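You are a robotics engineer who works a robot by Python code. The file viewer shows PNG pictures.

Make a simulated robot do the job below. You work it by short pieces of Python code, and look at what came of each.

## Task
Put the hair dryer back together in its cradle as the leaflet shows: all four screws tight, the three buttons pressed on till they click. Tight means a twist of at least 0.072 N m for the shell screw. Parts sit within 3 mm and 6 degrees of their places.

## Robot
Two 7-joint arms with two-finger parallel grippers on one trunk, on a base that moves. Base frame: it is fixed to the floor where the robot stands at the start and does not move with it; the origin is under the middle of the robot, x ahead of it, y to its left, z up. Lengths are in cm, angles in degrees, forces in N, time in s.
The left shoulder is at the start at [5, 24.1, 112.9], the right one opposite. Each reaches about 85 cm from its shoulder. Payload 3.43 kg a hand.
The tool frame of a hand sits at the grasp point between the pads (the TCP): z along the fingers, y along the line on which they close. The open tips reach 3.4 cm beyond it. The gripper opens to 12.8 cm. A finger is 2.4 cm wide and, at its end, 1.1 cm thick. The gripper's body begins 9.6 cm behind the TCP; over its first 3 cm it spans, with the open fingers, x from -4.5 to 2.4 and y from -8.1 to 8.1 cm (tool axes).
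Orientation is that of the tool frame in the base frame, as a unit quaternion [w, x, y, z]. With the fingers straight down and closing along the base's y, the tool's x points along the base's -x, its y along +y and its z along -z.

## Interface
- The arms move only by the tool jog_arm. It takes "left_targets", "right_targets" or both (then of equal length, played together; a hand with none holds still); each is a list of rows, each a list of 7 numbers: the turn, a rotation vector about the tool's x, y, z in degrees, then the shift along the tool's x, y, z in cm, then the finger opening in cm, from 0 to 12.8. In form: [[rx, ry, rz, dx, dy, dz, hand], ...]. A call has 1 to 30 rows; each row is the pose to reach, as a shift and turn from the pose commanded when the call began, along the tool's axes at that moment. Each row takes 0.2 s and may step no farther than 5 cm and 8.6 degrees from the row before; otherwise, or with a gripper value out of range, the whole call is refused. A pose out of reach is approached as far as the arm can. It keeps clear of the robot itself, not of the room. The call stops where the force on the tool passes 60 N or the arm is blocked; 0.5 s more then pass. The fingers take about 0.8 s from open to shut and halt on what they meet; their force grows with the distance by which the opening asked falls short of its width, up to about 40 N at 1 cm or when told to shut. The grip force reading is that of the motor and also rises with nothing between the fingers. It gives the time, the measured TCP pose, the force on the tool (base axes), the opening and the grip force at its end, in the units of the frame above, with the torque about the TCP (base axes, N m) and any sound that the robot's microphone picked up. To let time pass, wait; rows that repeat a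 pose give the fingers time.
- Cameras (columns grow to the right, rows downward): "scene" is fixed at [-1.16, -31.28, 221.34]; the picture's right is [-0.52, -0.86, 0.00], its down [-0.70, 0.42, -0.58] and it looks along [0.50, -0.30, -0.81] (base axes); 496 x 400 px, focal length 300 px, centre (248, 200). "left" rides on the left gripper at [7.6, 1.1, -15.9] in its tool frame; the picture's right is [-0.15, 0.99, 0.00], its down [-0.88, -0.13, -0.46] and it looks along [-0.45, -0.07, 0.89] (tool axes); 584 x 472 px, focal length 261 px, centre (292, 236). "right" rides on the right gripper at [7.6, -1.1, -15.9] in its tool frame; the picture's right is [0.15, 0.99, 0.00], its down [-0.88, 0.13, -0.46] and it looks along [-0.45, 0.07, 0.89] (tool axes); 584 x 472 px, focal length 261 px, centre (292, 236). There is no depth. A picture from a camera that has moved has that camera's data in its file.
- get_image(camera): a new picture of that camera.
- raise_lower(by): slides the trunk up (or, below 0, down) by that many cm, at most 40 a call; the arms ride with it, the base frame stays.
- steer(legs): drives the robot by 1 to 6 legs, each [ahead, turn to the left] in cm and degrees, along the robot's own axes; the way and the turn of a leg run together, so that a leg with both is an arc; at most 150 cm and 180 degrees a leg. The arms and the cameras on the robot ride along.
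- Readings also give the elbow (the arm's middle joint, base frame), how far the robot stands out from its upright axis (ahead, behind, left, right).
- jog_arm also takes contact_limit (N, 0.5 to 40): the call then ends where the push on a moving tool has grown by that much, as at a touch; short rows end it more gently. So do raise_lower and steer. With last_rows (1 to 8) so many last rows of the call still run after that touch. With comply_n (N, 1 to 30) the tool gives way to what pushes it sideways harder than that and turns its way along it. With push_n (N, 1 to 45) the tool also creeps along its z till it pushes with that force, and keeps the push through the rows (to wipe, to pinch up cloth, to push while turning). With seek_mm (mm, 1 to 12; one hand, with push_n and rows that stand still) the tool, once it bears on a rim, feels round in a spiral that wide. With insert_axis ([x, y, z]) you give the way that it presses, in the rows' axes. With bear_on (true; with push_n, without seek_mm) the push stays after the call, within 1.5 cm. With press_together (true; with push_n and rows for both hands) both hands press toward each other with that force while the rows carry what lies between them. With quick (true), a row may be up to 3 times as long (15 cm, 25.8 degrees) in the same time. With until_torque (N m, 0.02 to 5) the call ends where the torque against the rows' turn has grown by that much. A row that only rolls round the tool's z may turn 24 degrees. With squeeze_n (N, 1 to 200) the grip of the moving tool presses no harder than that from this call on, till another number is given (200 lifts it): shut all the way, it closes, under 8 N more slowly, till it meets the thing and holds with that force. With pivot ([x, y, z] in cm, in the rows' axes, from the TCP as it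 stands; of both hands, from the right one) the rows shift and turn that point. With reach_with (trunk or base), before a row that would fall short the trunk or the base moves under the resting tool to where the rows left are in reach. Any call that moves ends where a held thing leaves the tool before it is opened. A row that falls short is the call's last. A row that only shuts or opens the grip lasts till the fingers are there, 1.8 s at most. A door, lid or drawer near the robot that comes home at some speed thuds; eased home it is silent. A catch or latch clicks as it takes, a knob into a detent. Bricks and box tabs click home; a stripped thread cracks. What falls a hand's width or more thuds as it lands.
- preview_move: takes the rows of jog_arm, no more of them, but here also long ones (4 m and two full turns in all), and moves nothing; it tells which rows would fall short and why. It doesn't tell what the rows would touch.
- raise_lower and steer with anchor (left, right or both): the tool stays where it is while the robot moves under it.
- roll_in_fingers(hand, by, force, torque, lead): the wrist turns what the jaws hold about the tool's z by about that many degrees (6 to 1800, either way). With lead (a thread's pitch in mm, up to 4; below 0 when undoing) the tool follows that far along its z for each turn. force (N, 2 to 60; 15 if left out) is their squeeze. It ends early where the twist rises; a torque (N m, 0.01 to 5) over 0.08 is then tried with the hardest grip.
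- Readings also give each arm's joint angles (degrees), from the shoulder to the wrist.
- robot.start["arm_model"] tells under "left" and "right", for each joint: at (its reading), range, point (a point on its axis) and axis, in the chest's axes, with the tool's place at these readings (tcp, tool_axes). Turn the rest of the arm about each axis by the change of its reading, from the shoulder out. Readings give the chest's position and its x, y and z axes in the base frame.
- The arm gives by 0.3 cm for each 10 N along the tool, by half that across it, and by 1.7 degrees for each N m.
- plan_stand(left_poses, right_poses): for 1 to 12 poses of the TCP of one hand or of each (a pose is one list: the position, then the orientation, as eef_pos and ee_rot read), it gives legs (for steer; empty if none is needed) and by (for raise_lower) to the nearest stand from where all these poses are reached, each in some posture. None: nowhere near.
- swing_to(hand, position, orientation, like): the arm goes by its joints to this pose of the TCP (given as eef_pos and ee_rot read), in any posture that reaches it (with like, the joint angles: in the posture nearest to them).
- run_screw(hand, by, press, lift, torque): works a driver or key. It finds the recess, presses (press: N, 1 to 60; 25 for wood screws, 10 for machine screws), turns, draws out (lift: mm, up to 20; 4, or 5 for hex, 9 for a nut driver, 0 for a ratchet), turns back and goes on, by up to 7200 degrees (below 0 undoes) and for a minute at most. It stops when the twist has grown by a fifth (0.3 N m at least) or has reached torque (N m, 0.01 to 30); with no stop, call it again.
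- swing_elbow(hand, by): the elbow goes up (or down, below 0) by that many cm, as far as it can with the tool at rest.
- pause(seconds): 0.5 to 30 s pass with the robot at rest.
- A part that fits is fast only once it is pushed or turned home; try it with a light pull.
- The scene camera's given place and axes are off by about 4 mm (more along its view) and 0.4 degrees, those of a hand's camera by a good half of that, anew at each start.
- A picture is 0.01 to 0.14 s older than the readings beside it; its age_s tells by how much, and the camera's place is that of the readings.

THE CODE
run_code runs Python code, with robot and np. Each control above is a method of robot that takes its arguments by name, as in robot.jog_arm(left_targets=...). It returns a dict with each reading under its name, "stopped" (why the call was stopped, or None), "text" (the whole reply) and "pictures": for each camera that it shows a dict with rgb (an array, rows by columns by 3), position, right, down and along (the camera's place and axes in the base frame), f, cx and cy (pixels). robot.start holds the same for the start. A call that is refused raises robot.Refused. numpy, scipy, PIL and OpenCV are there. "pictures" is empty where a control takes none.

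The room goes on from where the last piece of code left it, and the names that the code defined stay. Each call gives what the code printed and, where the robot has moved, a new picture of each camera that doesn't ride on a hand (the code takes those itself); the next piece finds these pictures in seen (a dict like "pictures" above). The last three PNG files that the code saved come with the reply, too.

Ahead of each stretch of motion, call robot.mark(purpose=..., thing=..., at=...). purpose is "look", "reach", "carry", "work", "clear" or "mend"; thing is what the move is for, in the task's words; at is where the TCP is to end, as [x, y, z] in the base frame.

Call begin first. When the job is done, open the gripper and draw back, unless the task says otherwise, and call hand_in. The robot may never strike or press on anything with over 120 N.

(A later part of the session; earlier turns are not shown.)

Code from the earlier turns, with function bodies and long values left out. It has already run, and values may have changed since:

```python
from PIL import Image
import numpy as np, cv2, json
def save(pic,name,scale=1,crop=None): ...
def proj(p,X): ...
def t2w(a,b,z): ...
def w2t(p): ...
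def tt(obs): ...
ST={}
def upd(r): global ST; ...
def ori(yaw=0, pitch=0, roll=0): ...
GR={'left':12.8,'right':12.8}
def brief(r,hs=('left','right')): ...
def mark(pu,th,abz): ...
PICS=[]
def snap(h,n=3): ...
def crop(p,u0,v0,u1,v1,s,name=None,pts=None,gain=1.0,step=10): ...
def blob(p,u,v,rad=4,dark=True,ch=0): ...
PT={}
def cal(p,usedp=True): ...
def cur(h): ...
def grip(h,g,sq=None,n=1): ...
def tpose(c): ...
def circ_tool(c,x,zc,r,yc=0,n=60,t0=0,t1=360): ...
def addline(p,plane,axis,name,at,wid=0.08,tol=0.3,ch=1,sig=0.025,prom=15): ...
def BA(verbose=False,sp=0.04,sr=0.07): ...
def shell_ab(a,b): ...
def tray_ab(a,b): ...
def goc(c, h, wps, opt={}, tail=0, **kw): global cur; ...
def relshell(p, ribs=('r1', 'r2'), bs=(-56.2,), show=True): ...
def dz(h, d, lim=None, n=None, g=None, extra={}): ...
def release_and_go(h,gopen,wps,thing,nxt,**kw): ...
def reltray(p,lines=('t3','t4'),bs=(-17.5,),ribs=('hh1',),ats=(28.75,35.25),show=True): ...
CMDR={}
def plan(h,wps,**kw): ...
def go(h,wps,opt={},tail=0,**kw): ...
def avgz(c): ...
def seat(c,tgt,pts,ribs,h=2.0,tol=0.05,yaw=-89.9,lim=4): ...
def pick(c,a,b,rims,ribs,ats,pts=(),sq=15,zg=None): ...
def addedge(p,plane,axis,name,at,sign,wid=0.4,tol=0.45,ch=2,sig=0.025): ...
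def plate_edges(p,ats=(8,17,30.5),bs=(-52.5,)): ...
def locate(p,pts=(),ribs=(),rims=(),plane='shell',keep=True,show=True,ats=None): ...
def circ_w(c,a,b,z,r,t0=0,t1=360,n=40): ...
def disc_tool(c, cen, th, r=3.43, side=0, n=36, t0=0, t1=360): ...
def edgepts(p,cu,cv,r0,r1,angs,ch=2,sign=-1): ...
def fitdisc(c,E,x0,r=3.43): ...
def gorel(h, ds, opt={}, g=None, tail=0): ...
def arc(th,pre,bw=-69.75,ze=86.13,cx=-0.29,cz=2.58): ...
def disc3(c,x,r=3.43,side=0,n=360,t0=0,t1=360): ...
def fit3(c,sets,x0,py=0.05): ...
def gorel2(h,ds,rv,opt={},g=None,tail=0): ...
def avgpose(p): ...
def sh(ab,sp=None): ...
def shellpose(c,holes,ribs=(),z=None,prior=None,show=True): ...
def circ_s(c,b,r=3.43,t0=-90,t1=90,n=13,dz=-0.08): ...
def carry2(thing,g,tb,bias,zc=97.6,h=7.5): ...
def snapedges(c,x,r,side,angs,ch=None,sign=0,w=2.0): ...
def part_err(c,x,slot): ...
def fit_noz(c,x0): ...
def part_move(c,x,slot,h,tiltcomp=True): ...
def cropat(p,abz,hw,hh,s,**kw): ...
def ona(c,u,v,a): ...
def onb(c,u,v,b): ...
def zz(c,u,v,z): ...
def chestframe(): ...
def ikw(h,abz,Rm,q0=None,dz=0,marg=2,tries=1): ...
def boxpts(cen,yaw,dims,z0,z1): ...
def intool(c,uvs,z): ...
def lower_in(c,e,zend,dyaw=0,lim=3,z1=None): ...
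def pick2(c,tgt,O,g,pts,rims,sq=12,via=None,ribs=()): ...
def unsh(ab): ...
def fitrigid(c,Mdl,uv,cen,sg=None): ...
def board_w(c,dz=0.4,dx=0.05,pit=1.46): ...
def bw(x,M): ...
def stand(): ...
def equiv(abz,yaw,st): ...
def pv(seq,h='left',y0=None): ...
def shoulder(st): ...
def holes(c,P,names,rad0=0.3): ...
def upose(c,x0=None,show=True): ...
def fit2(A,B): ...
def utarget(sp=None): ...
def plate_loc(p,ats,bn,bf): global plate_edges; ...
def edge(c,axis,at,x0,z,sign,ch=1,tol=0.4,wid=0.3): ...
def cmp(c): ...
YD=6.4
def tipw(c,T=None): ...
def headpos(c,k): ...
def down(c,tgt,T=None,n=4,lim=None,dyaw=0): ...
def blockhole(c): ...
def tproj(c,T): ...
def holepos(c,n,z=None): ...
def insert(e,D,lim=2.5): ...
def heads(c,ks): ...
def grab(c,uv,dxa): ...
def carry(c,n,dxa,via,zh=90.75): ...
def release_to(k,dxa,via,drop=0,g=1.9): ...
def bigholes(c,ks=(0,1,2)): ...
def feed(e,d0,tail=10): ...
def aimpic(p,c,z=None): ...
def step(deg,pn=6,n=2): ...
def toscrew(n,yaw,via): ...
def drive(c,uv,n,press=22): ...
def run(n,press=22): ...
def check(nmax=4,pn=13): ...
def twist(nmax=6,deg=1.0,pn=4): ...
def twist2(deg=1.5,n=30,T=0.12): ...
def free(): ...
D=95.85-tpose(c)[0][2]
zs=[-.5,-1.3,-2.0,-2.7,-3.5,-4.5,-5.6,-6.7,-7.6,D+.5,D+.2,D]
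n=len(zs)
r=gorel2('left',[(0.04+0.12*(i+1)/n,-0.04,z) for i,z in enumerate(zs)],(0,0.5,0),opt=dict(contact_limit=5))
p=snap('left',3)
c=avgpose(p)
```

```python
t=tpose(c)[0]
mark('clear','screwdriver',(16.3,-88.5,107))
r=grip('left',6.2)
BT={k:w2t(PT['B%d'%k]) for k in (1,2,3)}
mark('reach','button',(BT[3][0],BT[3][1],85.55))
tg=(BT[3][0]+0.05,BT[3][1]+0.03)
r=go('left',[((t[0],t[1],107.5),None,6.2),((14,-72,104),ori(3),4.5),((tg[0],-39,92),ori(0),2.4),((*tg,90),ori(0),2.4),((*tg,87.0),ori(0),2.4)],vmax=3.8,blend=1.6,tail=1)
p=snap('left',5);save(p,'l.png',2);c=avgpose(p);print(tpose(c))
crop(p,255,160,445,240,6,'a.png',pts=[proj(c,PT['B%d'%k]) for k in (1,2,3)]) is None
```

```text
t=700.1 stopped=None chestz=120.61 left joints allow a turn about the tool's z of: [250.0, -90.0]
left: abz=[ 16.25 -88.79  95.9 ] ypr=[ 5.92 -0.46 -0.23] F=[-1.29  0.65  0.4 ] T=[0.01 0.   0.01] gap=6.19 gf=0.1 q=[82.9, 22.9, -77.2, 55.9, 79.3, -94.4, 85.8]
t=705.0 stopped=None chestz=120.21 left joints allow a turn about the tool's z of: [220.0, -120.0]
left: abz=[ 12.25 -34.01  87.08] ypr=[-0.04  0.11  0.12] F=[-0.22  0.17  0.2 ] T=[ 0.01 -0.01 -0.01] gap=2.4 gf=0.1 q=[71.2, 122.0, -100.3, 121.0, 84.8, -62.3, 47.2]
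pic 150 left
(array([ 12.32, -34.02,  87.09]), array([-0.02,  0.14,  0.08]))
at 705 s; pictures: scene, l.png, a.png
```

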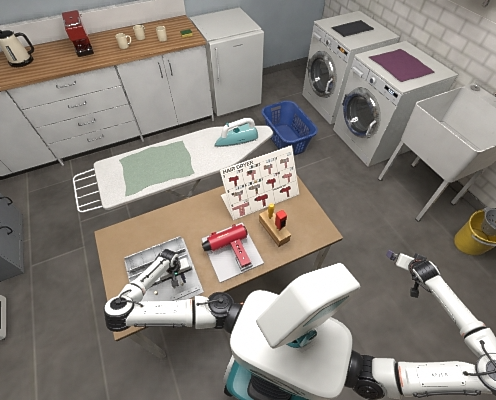

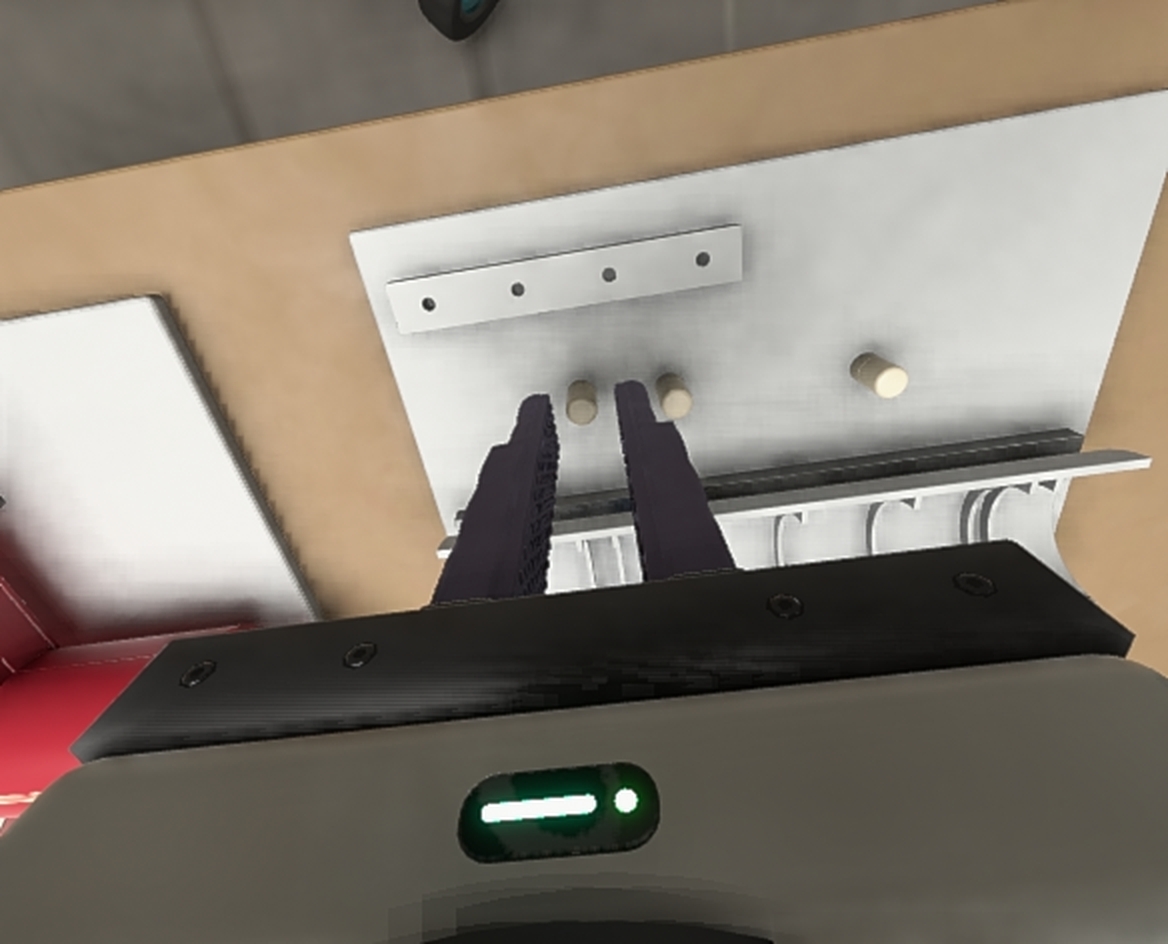

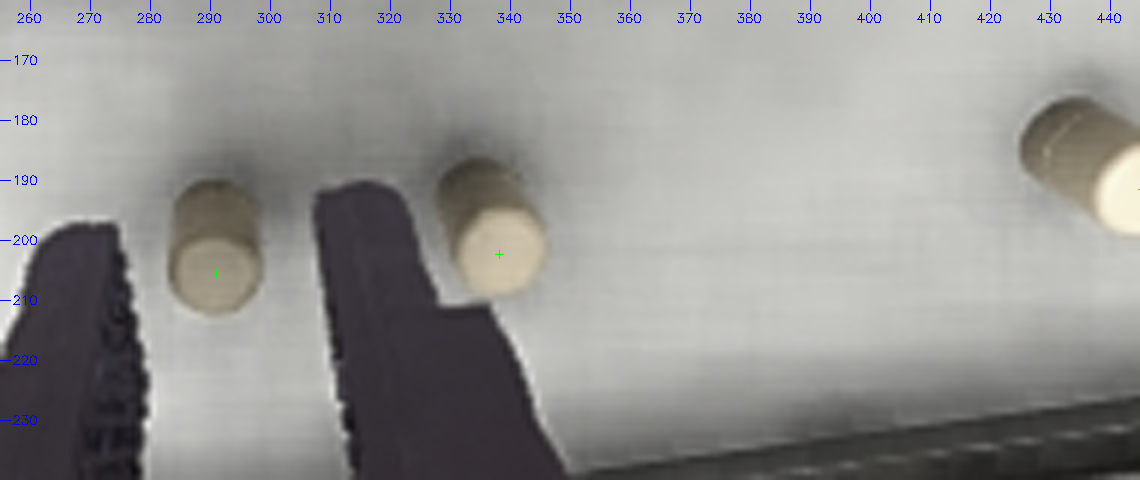

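```python
BZ=82.74
print('bottom',[zz(c,291,196.3,z) for z in (80.55,80.65)],zz(c,291,205.7,BZ))
def grabb(c,uv):
    h=zz(c,*uv,BZ);t=tpose(c)[0];e=np.array([h[0],h[1],85.5])-t;print('top',h,'move',e)
    e[:2]*=0.8
    gorel2('left',[(e[0]*.6,e[1]*.6,e[2]*.35),(e[0],e[1],e[2]*.76),tuple(e)],(0,0,0))
    r=grip('left',0,sq=25)
    p=snap('left',4);c=avgpose(p);print(tpose(c));return p,c,r
BH_={0:(17.77,-65.55),1:(15.87,-65.56),2:(13.97,-65.56)}
def carryb(c,k,zg):
    tg=BH_[k];mark('carry','button',(*tg,zg+3.9));t=tpose(c)[0];via=zg+7.6
    go('left',[((t[0],t[1],zg+3.5),ori(0),None),(((t[0]+tg[0])/2,(t[1]+tg[1])/2,via),None,None),((*tg,via),None,None),((*tg,zg+5.85),None,None)],vmax=3.2,blend=1.1,tail=1)
    p=snap('left',6);c=avgpose(p);print(tpose(c));return p,c
p,c,r=grabb(c,(291,205.7));zg=tpose(c)[0][2]
a=crop(p,262,175,322,235,12,gain=1.5,step=5)
if 1.05<r['left_finger_gap']<1.4:
    p,c=carryb(c,0,zg);save(p,'l.png',2)
    b=crop(p,262,175,322,235,12,gain=1.5,step=5);a=np.hstack([a,b])
    print(bigholes(c))
Image.fromarray(a).save('a.png')
```

```text
bottom [array([ 12.38, -34.18,  80.55]), array([ 12.35, -34.18,  80.65])] [ 12.44 -34.19  82.74]
top [ 12.44 -34.19  82.74] move [ 0.12 -0.17 -1.59]
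t=706.1 stopped=None chestz=120.61 left joints allow a turn about the tool's z of: [220.0, -120.0]
left: abz=[ 12.39 -34.26  85.45] ypr=[-0.04  0.11  0.01] F=[-0.4  -0.05  0.  ] T=[-0.03 -0.01 -0.01] gap=2.4 gf=0.1 q=[73.2, 119.9, -104.7, 119.5, 82.4, -60.4, 48.4]
t=707.1 stopped=None chestz=120.61 left joints allow a turn about the tool's z of: [220.0, -120.0]
left: abz=[ 12.39 -34.25  85.44] ypr=[-0.04  0.11  0.01] F=[-0.36 -0.35  0.1 ] T=[ 0.02 -0.01  0.02] gap=1.16 gf=24.0 q=[73.2, 119.9, -104.8, 119.5, 82.4, -60.4, 48.4]
pic 151 left
(array([ 12.39, -34.25,  85.45]), array([-0.  ,  0.08, -0.01]))
t=710.3 stopped=None chestz=120.59 left joints allow a turn about the tool's z of: [250.0, -90.0]
left: abz=[ 17.95 -65.42  91.12] ypr=[-0.04  0.11  0.12] F=[ 0.26 -1.28 -0.1 ] T=[ 0.   -0.01  0.04] gap=1.16 gf=23.5 q=[77.9, 67.2, -85.4, 100.9, 84.1, -84.5, 81.8]
pic 152 left
(array([ 17.92, -65.37,  91.14]), array([0.02, 0.12, 0.09]))
[array([ 17.73, -65.55,   0.71]), array([ 15.82, -65.57,   0.71]), array([ 13.92, -65.58,   0.72])]
at 710 s; pictures: scene, l.png, a.png
```

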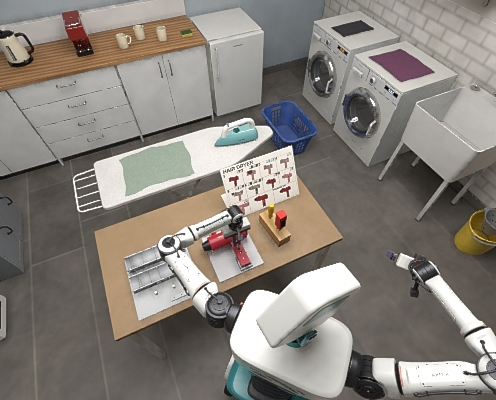

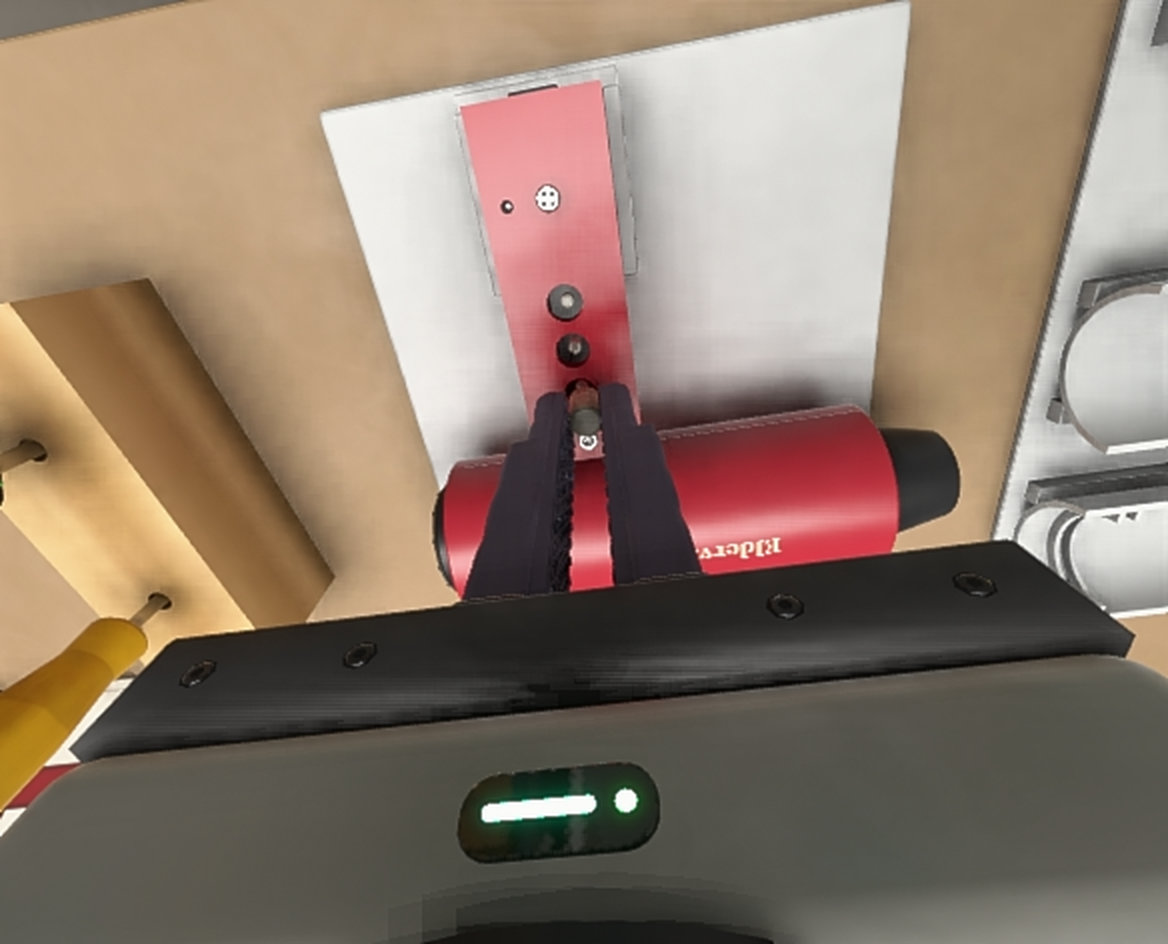

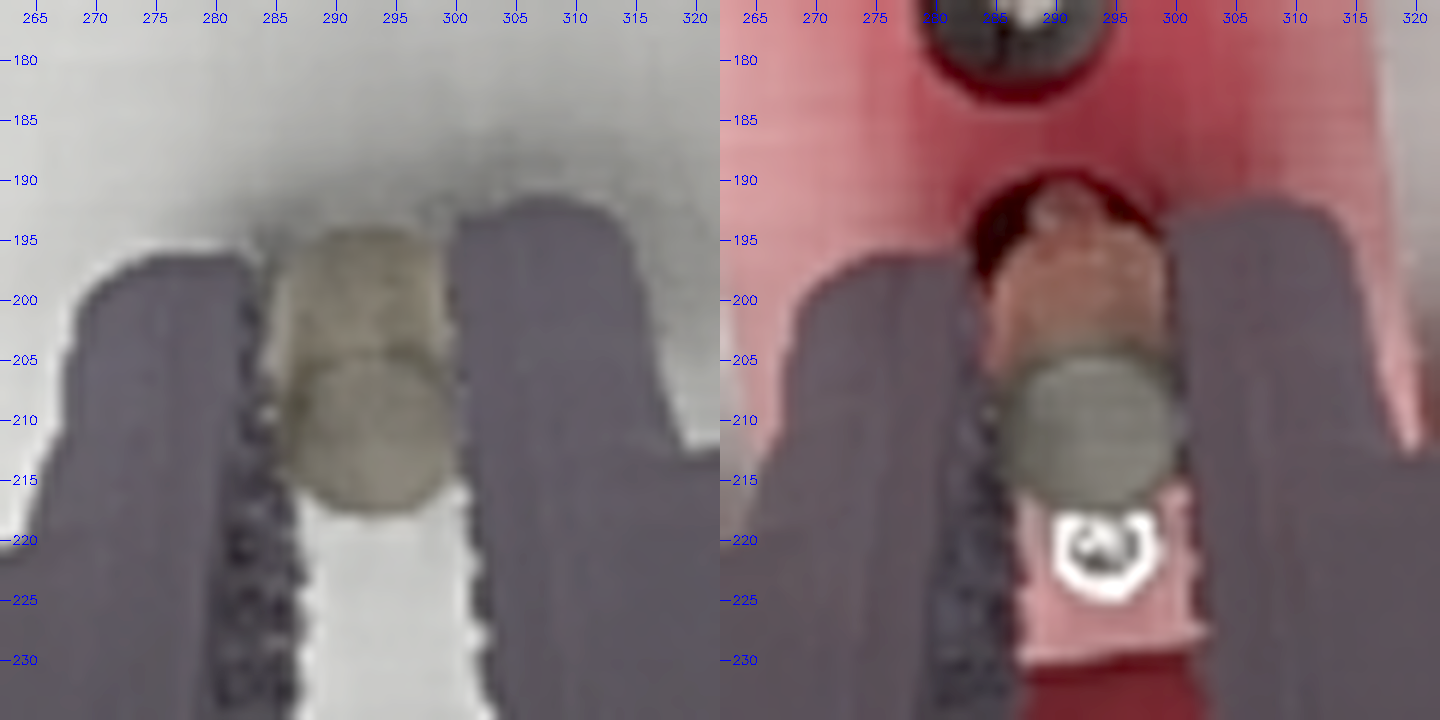

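```python
bx=intool(c,[(292.8,210.8)],zg-BZ)[0];print(bx,intool(c,[(292,193.8)],zg-80.55)[0]-[0.62,0,0],intool(c,[(293.5,218.0)],zg-BZ)[0]+[0.62,0,0])
def pins(c,ks):
    out=[]
    for k in ks:
        u,v=proj(c,t2w(BH_[k][0]+0.03,BH_[k][1],85.06));u,v=blob(c,u,v,5.5,False,2);out.append(np.round(zz(c,u,v,85.06)[:2],2))
    return out
print(pins(c,(1,2)),'pic122',pins(cal(PICS[122]),(0,1,2)),bigholes(cal(PICS[122])))
for z in (84.8,85.06,85.3): print(z,zz(c,*blob(c,283.3,150.5,5.5,False,2),z))
print('tri',tt([(cal(PICS[87]),*blob(PICS[87],437.7,125,5,False,2)),(c,*blob(c,283.3,150.5,5.5,False,2))]))
```

```text
[ 0.07 -0.    2.71] [0.08 0.03 4.9 ] [ 0.09 -0.04  2.71]
[array([ 15.86, -65.49]), array([ 13.94, -65.51])] pic122 [array([ 17.78, -65.45]), array([ 15.95, -65.46]), array([ 14.  , -65.48])] [array([ 17.78, -65.47,   0.7 ]), array([ 15.88, -65.5 ,   0.71]), array([ 13.98, -65.5 ,   0.71])]
84.8 [ 13.99 -65.53  84.8 ]
85.06 [ 13.94 -65.51  85.06]
85.3 [ 13.91 -65.5   85.3 ]
tri (array([ 13.94, -65.54,  85.03]), [(-0.2, 0.5), (-0.4, -0.1)])
at 710 s; pictures: none, as the robot has not moved
```

```python
ST_=np.array([0.08,0,zg-80.55])
def feedb(e,d0,tail=10,pn=3):
    r=gorel2('left',[(e[0]*f,e[1]*f,-d0*g) for f,g in ((0.6,.35),(0.95,.75),(1.0,1))],(0,0,0),opt=dict(push_n=pn),tail=tail)
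    p=snap('left',6);c=avgpose(p);print(tpose(c),'bottom',tipw(c,ST_));return p,c
p,c=feedb((-0.09,-0.14),0.3,10)
print(bigholes(c,(1,2)))
crop(p,262,175,322,235,14,'a.png',gain=1.5,step=5) is None
```

```text
t=713.1 stopped=None chestz=120.59 left joints allow a turn about the tool's z of: [250.0, -90.0]
left: abz=[ 17.88 -65.55  90.55] ypr=[-0.04  0.11  0.12] F=[-0.4  -0.05  2.8 ] T=[ 0.03 -0.01  0.  ] gap=1.16 gf=23.7 q=[77.1, 67.0, -85.5, 100.9, 83.6, -83.8, 81.9]
pic 153 left
(array([ 17.85, -65.51,  90.56]), array([-0.02,  0.14,  0.08])) bottom [ 17.78 -65.51  85.66]
[array([ 15.86, -65.66,   0.7 ]), array([ 13.96, -65.67,   0.71])]
at 713 s; pictures: scene, a.png
```

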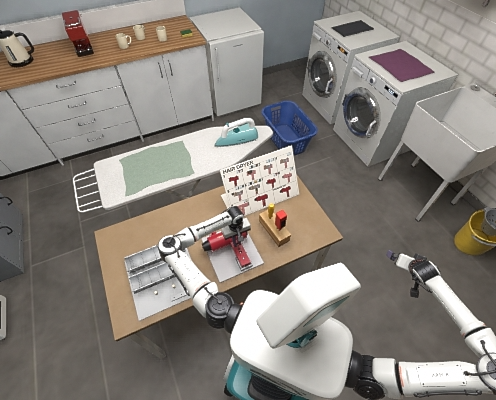

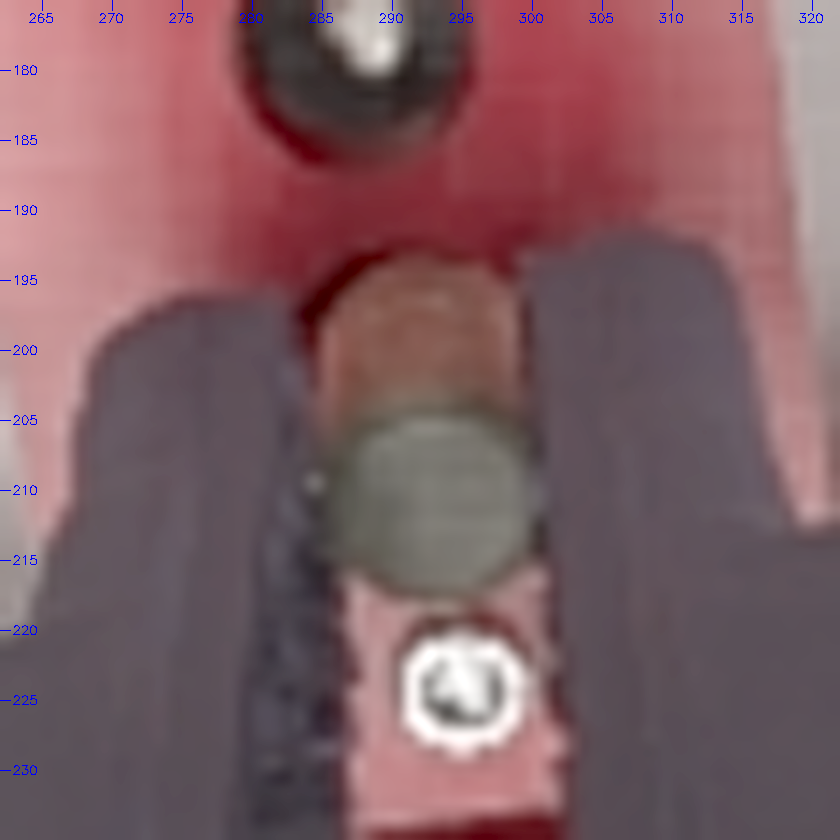

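```python
p,c=feedb((-0.02,-0.12),0.0,10)
print(bigholes(c,(1,2)))
crop(p,262,175,322,235,14,'a.png',gain=1.5,step=5) is None
```

```text
t=715.9 stopped=None chestz=120.59 left joints allow a turn about the tool's z of: [250.0, -90.0]
left: abz=[ 17.87 -65.6   90.55] ypr=[-0.04  0.11  0.12] F=[0.16 1.13 3.4 ] T=[ 0.05 -0.    0.02] gap=1.16 gf=23.3 q=[77.1, 66.9, -85.5, 100.9, 83.5, -83.9, 82.1]
pic 154 left
(array([ 17.84, -65.56,  90.56]), array([-0.06,  0.12,  0.12])) bottom [ 17.77 -65.55  85.65]
[array([ 15.87, -65.66,   0.71]), array([ 13.96, -65.67,   0.71])]
at 716 s; pictures: scene, a.png
```

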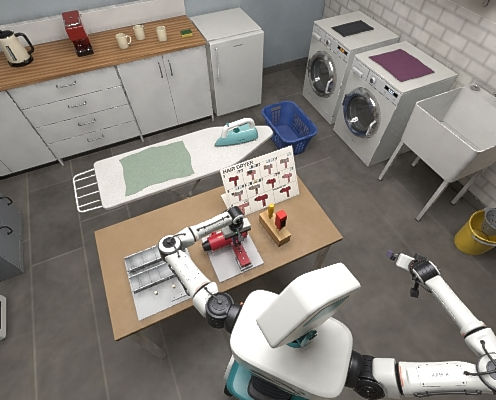

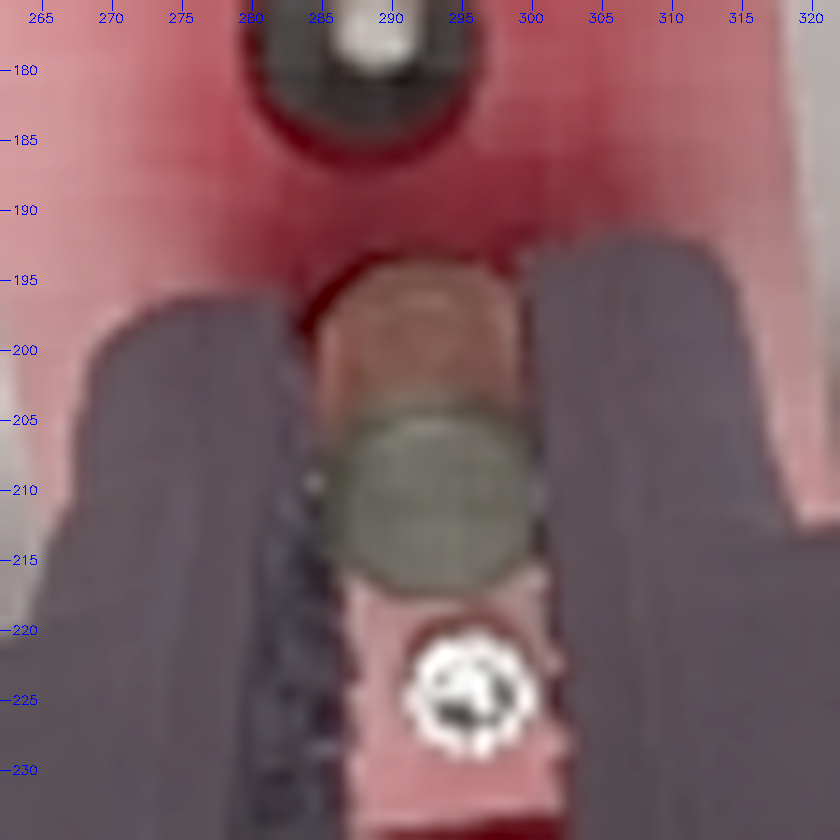

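```python
p,c=feedb((-0.02,-0.07),-0.06,10,pn=1.5)
print(bigholes(c,(1,2)))
crop(p,262,175,322,235,14,'a.png',gain=1.5,step=5) is None
```

```text
t=718.7 stopped=None chestz=120.59 left joints allow a turn about the tool's z of: [250.0, -90.0]
left: abz=[ 17.97 -65.64  89.93] ypr=[-0.04  0.11  0.12] F=[-0.11  0.09  1.1 ] T=[ 0.01 -0.04  0.  ] gap=1.16 gf=23.8 q=[76.5, 66.5, -85.7, 100.5, 83.1, -83.1, 82.0]
pic 155 left
(array([ 17.9 , -65.65,  89.92]), array([0.02, 0.04, 0.1 ])) bottom [ 17.82 -65.64  85.01]
[array([ 15.89, -65.62,   0.7 ]), array([ 14.  , -65.62,   0.71])]
at 719 s; pictures: scene, a.png
```

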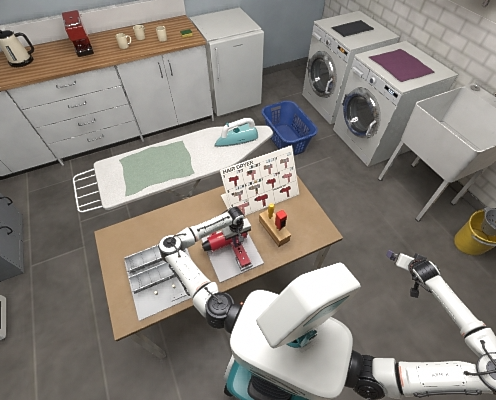

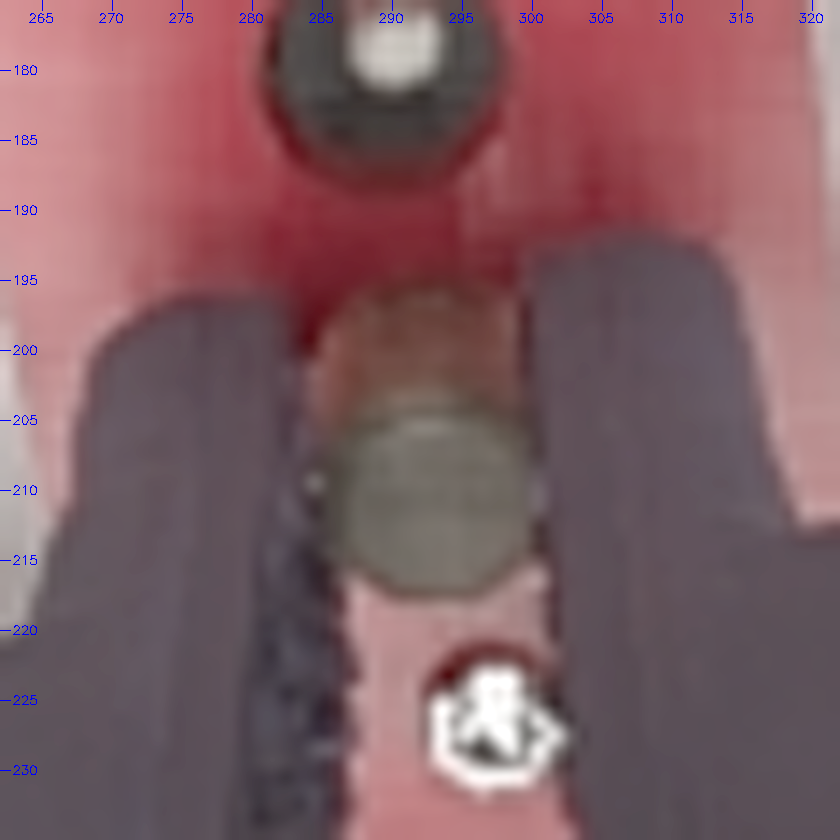

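```python
mark('work','button',(17.8,-65.57,89.35))
r=gorel2('left',[(0,0.04,0),(0,0.07,0)],(0,0,0),opt=dict(push_n=12),tail=6);print(r['text'][-200:])
p=snap('left',6);c=avgpose(p);print(tpose(c),'bottom',tipw(c,ST_))
crop(p,262,175,322,235,14,'a.png',gain=1.5,step=5) is None
```

```text
t=720.5 stopped=None chestz=120.5 left joints allow a turn about the tool's z of: [250.0, -90.0]|heard: snap
left: abz=[ 17.85 -65.59  89.32] ypr=[-0.04  0.22  0.13] F=[ 0.06  1.92 10.7 ] T=[0.07 0.04 0.03] gap=1.16 gf=24.0 q=[75.6, 66.3, -85.8, 100.0, 82.6, -82.3, 82.0]
ing: [5.9, -47.64, -55.1]
stands out: [56.6, 28.0, 57.9, 56.6]
chest position: [5.28, -47.59, 120.5]
chest axes: [[0.5731, -0.8195, 0.001], [0.8195, 0.5731, 0.0005], [-0.001, 0.0005, 1.0]]
heard: snap
pic 156 left
(array([ 17.83, -65.59,  89.29]), array([0.03, 0.2 , 0.08])) bottom [ 17.76 -65.58  84.39]
at 721 s; pictures: scene, a.png
```

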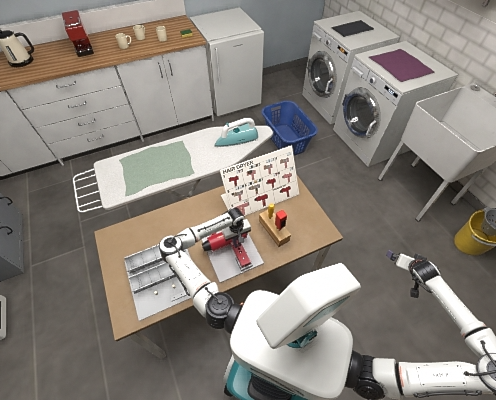

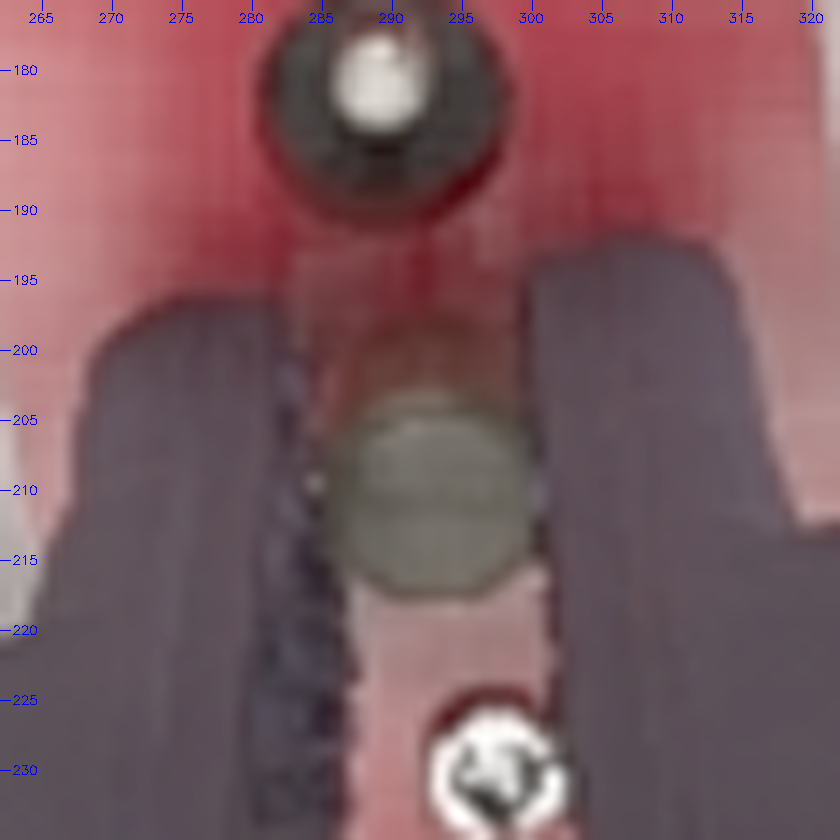

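```python
def release_b(k):
    t=tpose(c)[0];up=max(0,ST['left_wrist_force'][2])*0.03
    mark('clear','button',tuple(t+[0,0,3]))
    r=upd(robot.jog_arm(left_targets=[[0,0,0,0,0,-up,0],[0,0,0,0,0,-up,2.2]]));GR['left']=2.2;brief(r,('left',));CMDR.clear()
    tg=(BT[k][0]+0.05,BT[k][1]+0.03);mark('reach','button',(*tg,85.5))
    go('left',[((t[0],t[1],92.3),ori(0),2.2),(((t[0]+tg[0])/2,(t[1]+tg[1])/2,92),None,2.4),((*tg,89.8),None,2.4),((*tg,87.0),None,2.4)],vmax=3.5,blend=1.2,tail=1)
    p=snap('left',5);cc=avgpose(p);print(tpose(cc));crop(p,262,175,322,235,14,'a.png',step=5,pts=[proj(cc,PT['B%d'%k])]);return p,cc
p,c=release_b(2)
```

```text
t=721.4 stopped=None chestz=120.55 left joints allow a turn about the tool's z of: [250.0, -90.0]
left: abz=[ 17.91 -65.58  89.  ] ypr=[-0.04  0.11  0.12] F=[-0.79 -0.1  -0.9 ] T=[-0.03 -0.02  0.03] gap=2.16 gf=0.1 q=[75.5, 66.3, -85.8, 100.2, 82.5, -82.1, 82.1]
t=724.7 stopped=None chestz=120.62 left joints allow a turn about the tool's z of: [210.0, -130.0]
left: abz=[ 12.77 -30.28  86.94] ypr=[ 0.07 -0.33 -0.25] F=[-0.92  0.09 -0.2 ] T=[0.02 0.   0.  ] gap=2.38 gf=0.0 q=[72.7, 125.1, -103.1, 116.3, 87.4, -61.5, 38.5]
pic 157 left
(array([ 12.69, -30.29,  86.95]), array([ 0.1 , -0.4 , -0.23]))
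at 725 s; pictures: scene, a.png
```

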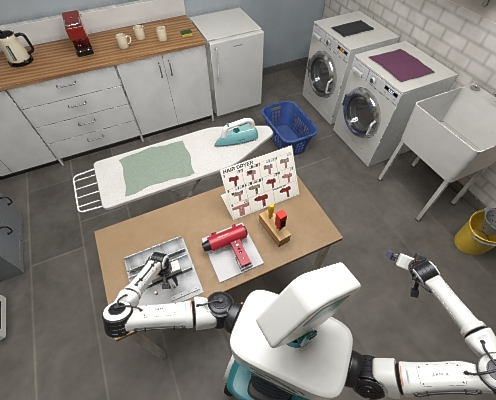

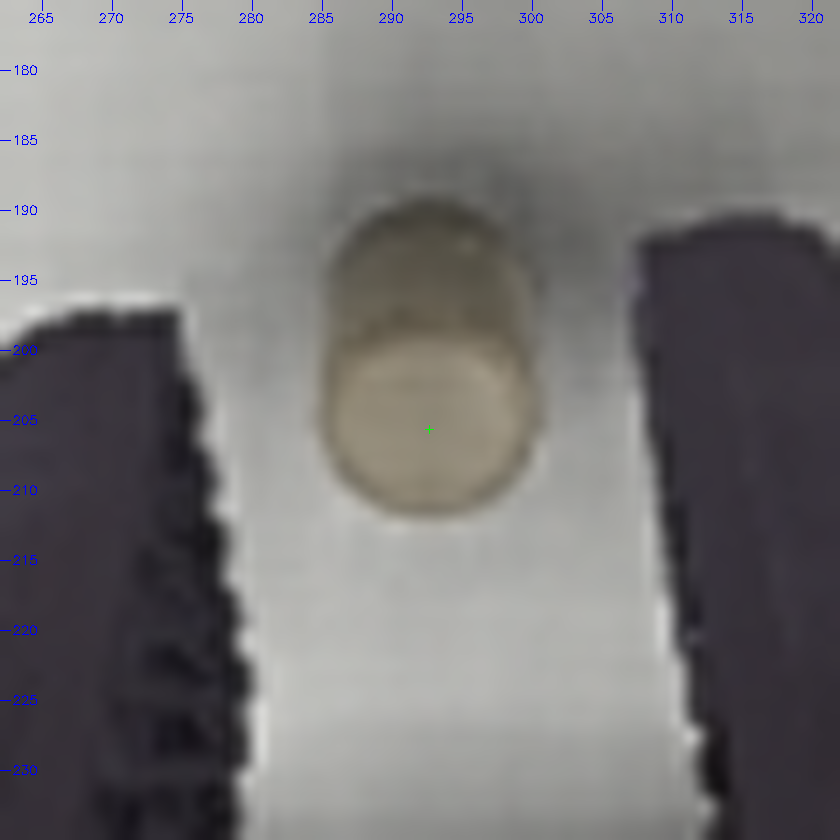

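```python
p,c,r=grabb(c,(292.7,205.2));zg=tpose(c)[0][2]
a=crop(p,262,175,322,235,12,gain=1.5,step=5)
if 1.05<r['left_finger_gap']<1.4:
    p,c=carryb(c,1,zg);save(p,'l.png',2)
    b=crop(p,262,175,322,235,12,gain=1.5,step=5);a=np.hstack([a,b])
    print(bigholes(c,(1,2)),pins(c,(2,)))
Image.fromarray(a).save('a.png')
```

```text
top [ 12.7  -30.33  82.74] move [ 0.01 -0.04 -1.45]
t=725.8 stopped=None chestz=120.62 left joints allow a turn about the tool's z of: [210.0, -130.0]
left: abz=[ 12.77 -30.27  85.51] ypr=[-0.04 -0.34 -0.14] F=[-0.42  0.15  0.1 ] T=[-0.    0.01 -0.02] gap=2.38 gf=0.2 q=[72.5, 123.7, -105.4, 115.4, 86.3, -59.0, 39.3]
t=726.7 stopped=None chestz=120.62 left joints allow a turn about the tool's z of: [210.0, -130.0]
left: abz=[ 12.77 -30.27  85.5 ] ypr=[-0.04 -0.34 -0.14] F=[-0.52  0.94  0.9 ] T=[0.01 0.   0.02] gap=1.18 gf=23.0 q=[72.5, 123.7, -105.5, 115.4, 86.3, -59.0, 39.3]
pic 158 left
(array([ 12.71, -30.28,  85.5 ]), array([ 0.07, -0.29, -0.12]))
t=730.1 stopped=None chestz=120.53 left joints allow a turn about the tool's z of: [250.0, -80.0]
left: abz=[ 15.91 -65.54  91.5 ] ypr=[ 0.08  0.14 -0.34] F=[-0.14  0.29  0.6 ] T=[0.03 0.   0.01] gap=1.18 gf=22.8 q=[76.4, 67.9, -83.5, 105.7, 83.3, -85.4, 85.9]
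pic 159 left
(array([ 15.89, -65.48,  91.53]), array([ 0.07,  0.19, -0.24]))
[array([ 15.95, -65.53,   0.68]), array([ 14.08, -65.57,   0.71])] [array([ 14.12, -65.59])]
at 730 s; pictures: scene, l.png, a.png
```

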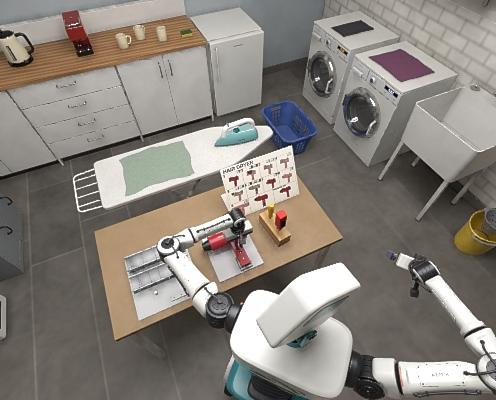

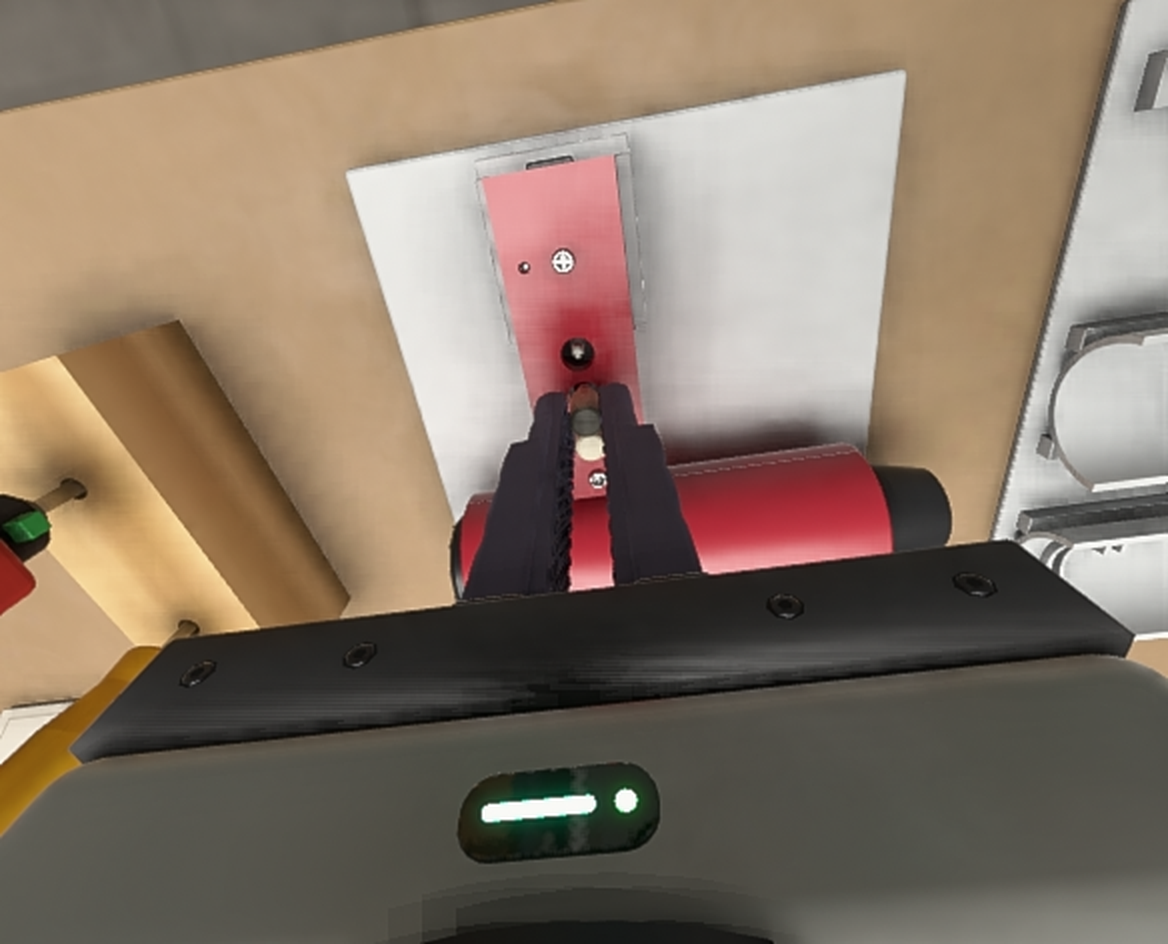

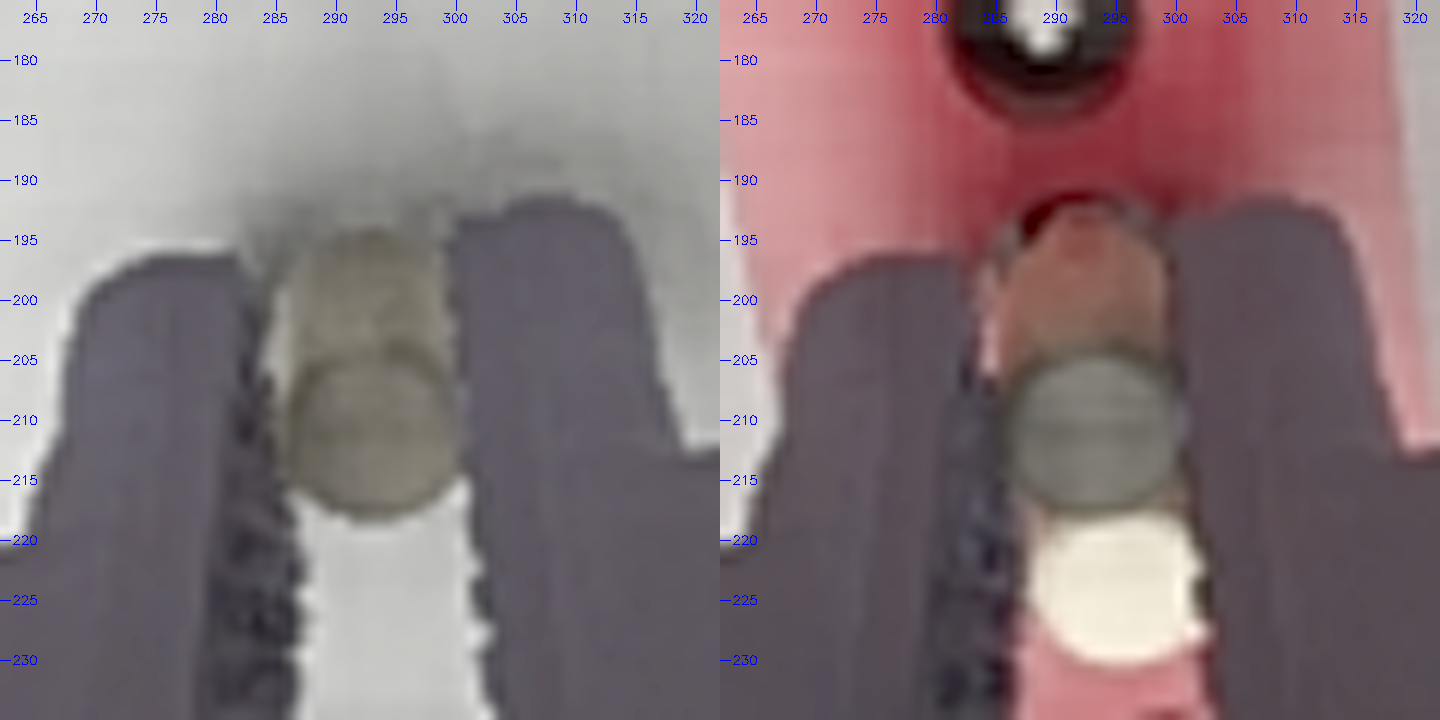

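```python
bx=intool(c,[(293,211.0)],zg-BZ)[0];ST_=np.array([bx[0],0.02,zg-80.55]);tp=tipw(c,ST_);B=bigholes(c,(2,))[0]
e=np.array([B[0]+1.9,B[1]+0.01])-tp[:2];print(bx,tp,e)
p,c=feedb(e,0.7,12,pn=1.5)
print(bigholes(c,(2,)),pins(c,(2,)))
crop(p,262,175,322,235,14,'a.png',gain=1.5,step=5) is None
```

```text
[0.03 0.01 2.76] [ 15.87 -65.48  86.58] [ 0.11 -0.08]
t=733.3 stopped=None chestz=120.53 left joints allow a turn about the tool's z of: [250.0, -80.0]
left: abz=[ 15.93 -65.65  89.69] ypr=[ 0.07  0.13 -0.22] F=[ 1.2   0.85 -0.8 ] T=[-0.01 -0.    0.  ] gap=1.18 gf=23.2 q=[74.6, 67.3, -84.1, 104.8, 82.0, -83.3, 85.7]
pic 160 left
(array([ 15.88, -65.62,  89.68]), array([ 0.11,  0.12, -0.22])) bottom [ 15.85 -65.62  84.73]
[array([ 13.95, -65.63,   0.7 ])] [array([ 13.98, -65.63])]
at 733 s; pictures: scene, a.png
```

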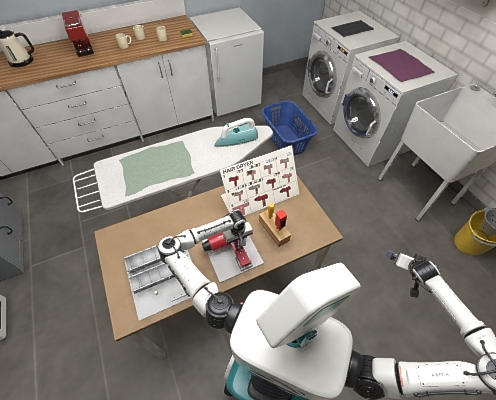

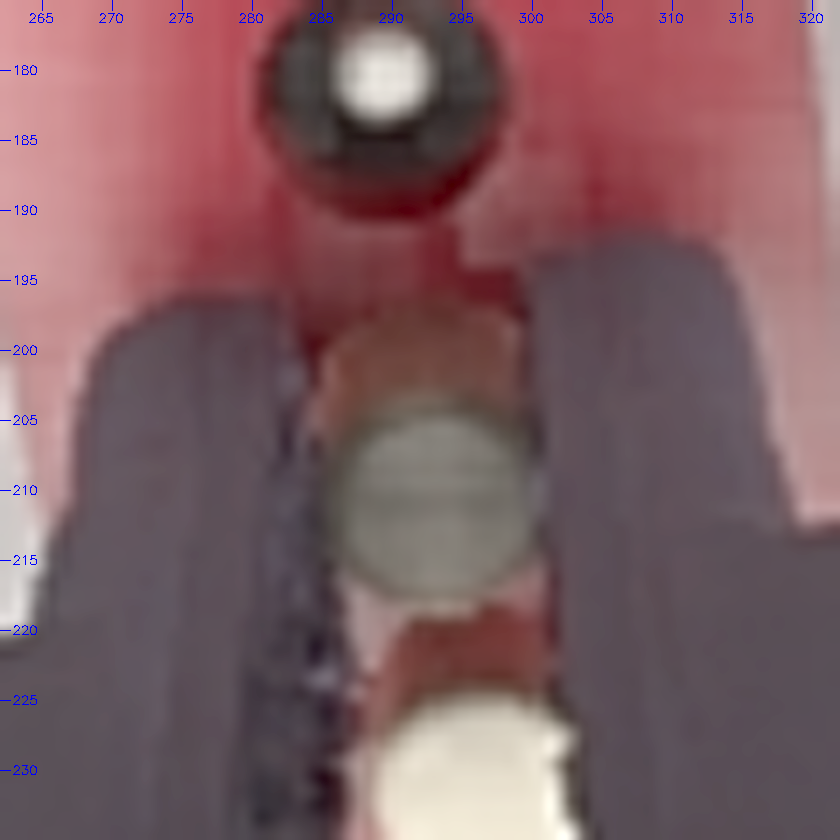

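```python
mark('work','button',(15.9,-65.6,89.35))
r=gorel2('left',[(0,0,0)],(0,0,0),opt=dict(push_n=12),tail=5)
p=snap('left',4);c=avgpose(p);print(tpose(c),'bottom',tipw(c,ST_))
```

```text
t=734.7 stopped=None chestz=120.45 left joints allow a turn about the tool's z of: [250.0, -80.0]|heard: snap
left: abz=[ 15.95 -65.58  89.4 ] ypr=[ 0.08  0.24 -0.21] F=[-1.67  1.3  11.5 ] T=[0.13 0.01 0.  ] gap=1.18 gf=23.2 q=[74.0, 67.0, -84.1, 104.5, 81.6, -83.0, 85.7]
pic 161 left
(array([ 15.9 , -65.53,  89.42]), array([ 0.15,  0.23, -0.16])) bottom [ 15.89 -65.52  84.47]
at 735 s; pictures: scene
```

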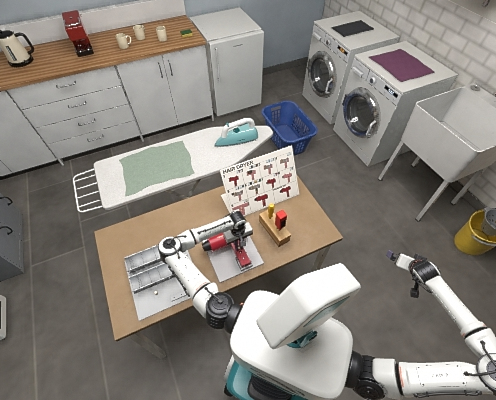

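```python
def release_b(k):
    t=tpose(c)[0];up=max(0,ST['left_wrist_force'][2])*0.045
    mark('clear','button',tuple(t+[0,0,3]))
    r=upd(robot.jog_arm(left_targets=[[0,0,0,0,0,-up,0],[0,0,0,0,0,-up,2.2]]));GR['left']=2.2;brief(r,('left',));CMDR.clear()
    if k is None: return
    tg=(BT[k][0]+0.05,BT[k][1]+0.03);mark('reach','button',(*tg,85.5))
    go('left',[((t[0],t[1],92.3),ori(0),2.2),(((t[0]+tg[0])/2,(t[1]+tg[1])/2,92),None,2.4),((*tg,89.8),None,2.4),((*tg,87.0),None,2.4)],vmax=3.5,blend=1.2,tail=1)
    p=snap('left',5);cc=avgpose(p);print(tpose(cc));crop(p,262,175,322,235,14,'a.png',step=5,pts=[proj(cc,PT['B%d'%k])]);return p,cc
p,c=release_b(1)
```

```text
t=735.6 stopped=None chestz=120.45 left joints allow a turn about the tool's z of: [250.0, -80.0]
left: abz=[ 15.96 -65.56  89.4 ] ypr=[ 0.08  0.24 -0.21] F=[-0.32  0.16 -0.3 ] T=[-0.   -0.05 -0.02] gap=2.18 gf=0.0 q=[74.1, 67.1, -84.0, 104.7, 81.6, -83.0, 85.8]
t=739.3 stopped=None chestz=120.62 left joints allow a turn about the tool's z of: [190.0, -150.0]
left: abz=[ 13.71 -21.88  86.98] ypr=[-0.61 -0.12  0.11] F=[-0.   -0.81 -0.7 ] T=[-0.01  0.02  0.  ] gap=2.41 gf=0.0 q=[74.2, 130.4, -105.8, 105.2, 93.2, -60.6, 20.0]
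pic 162 left
(array([ 13.64, -21.92,  87.  ]), array([-0.51, -0.05,  0.07]))
at 739 s; pictures: scene, a.png
```

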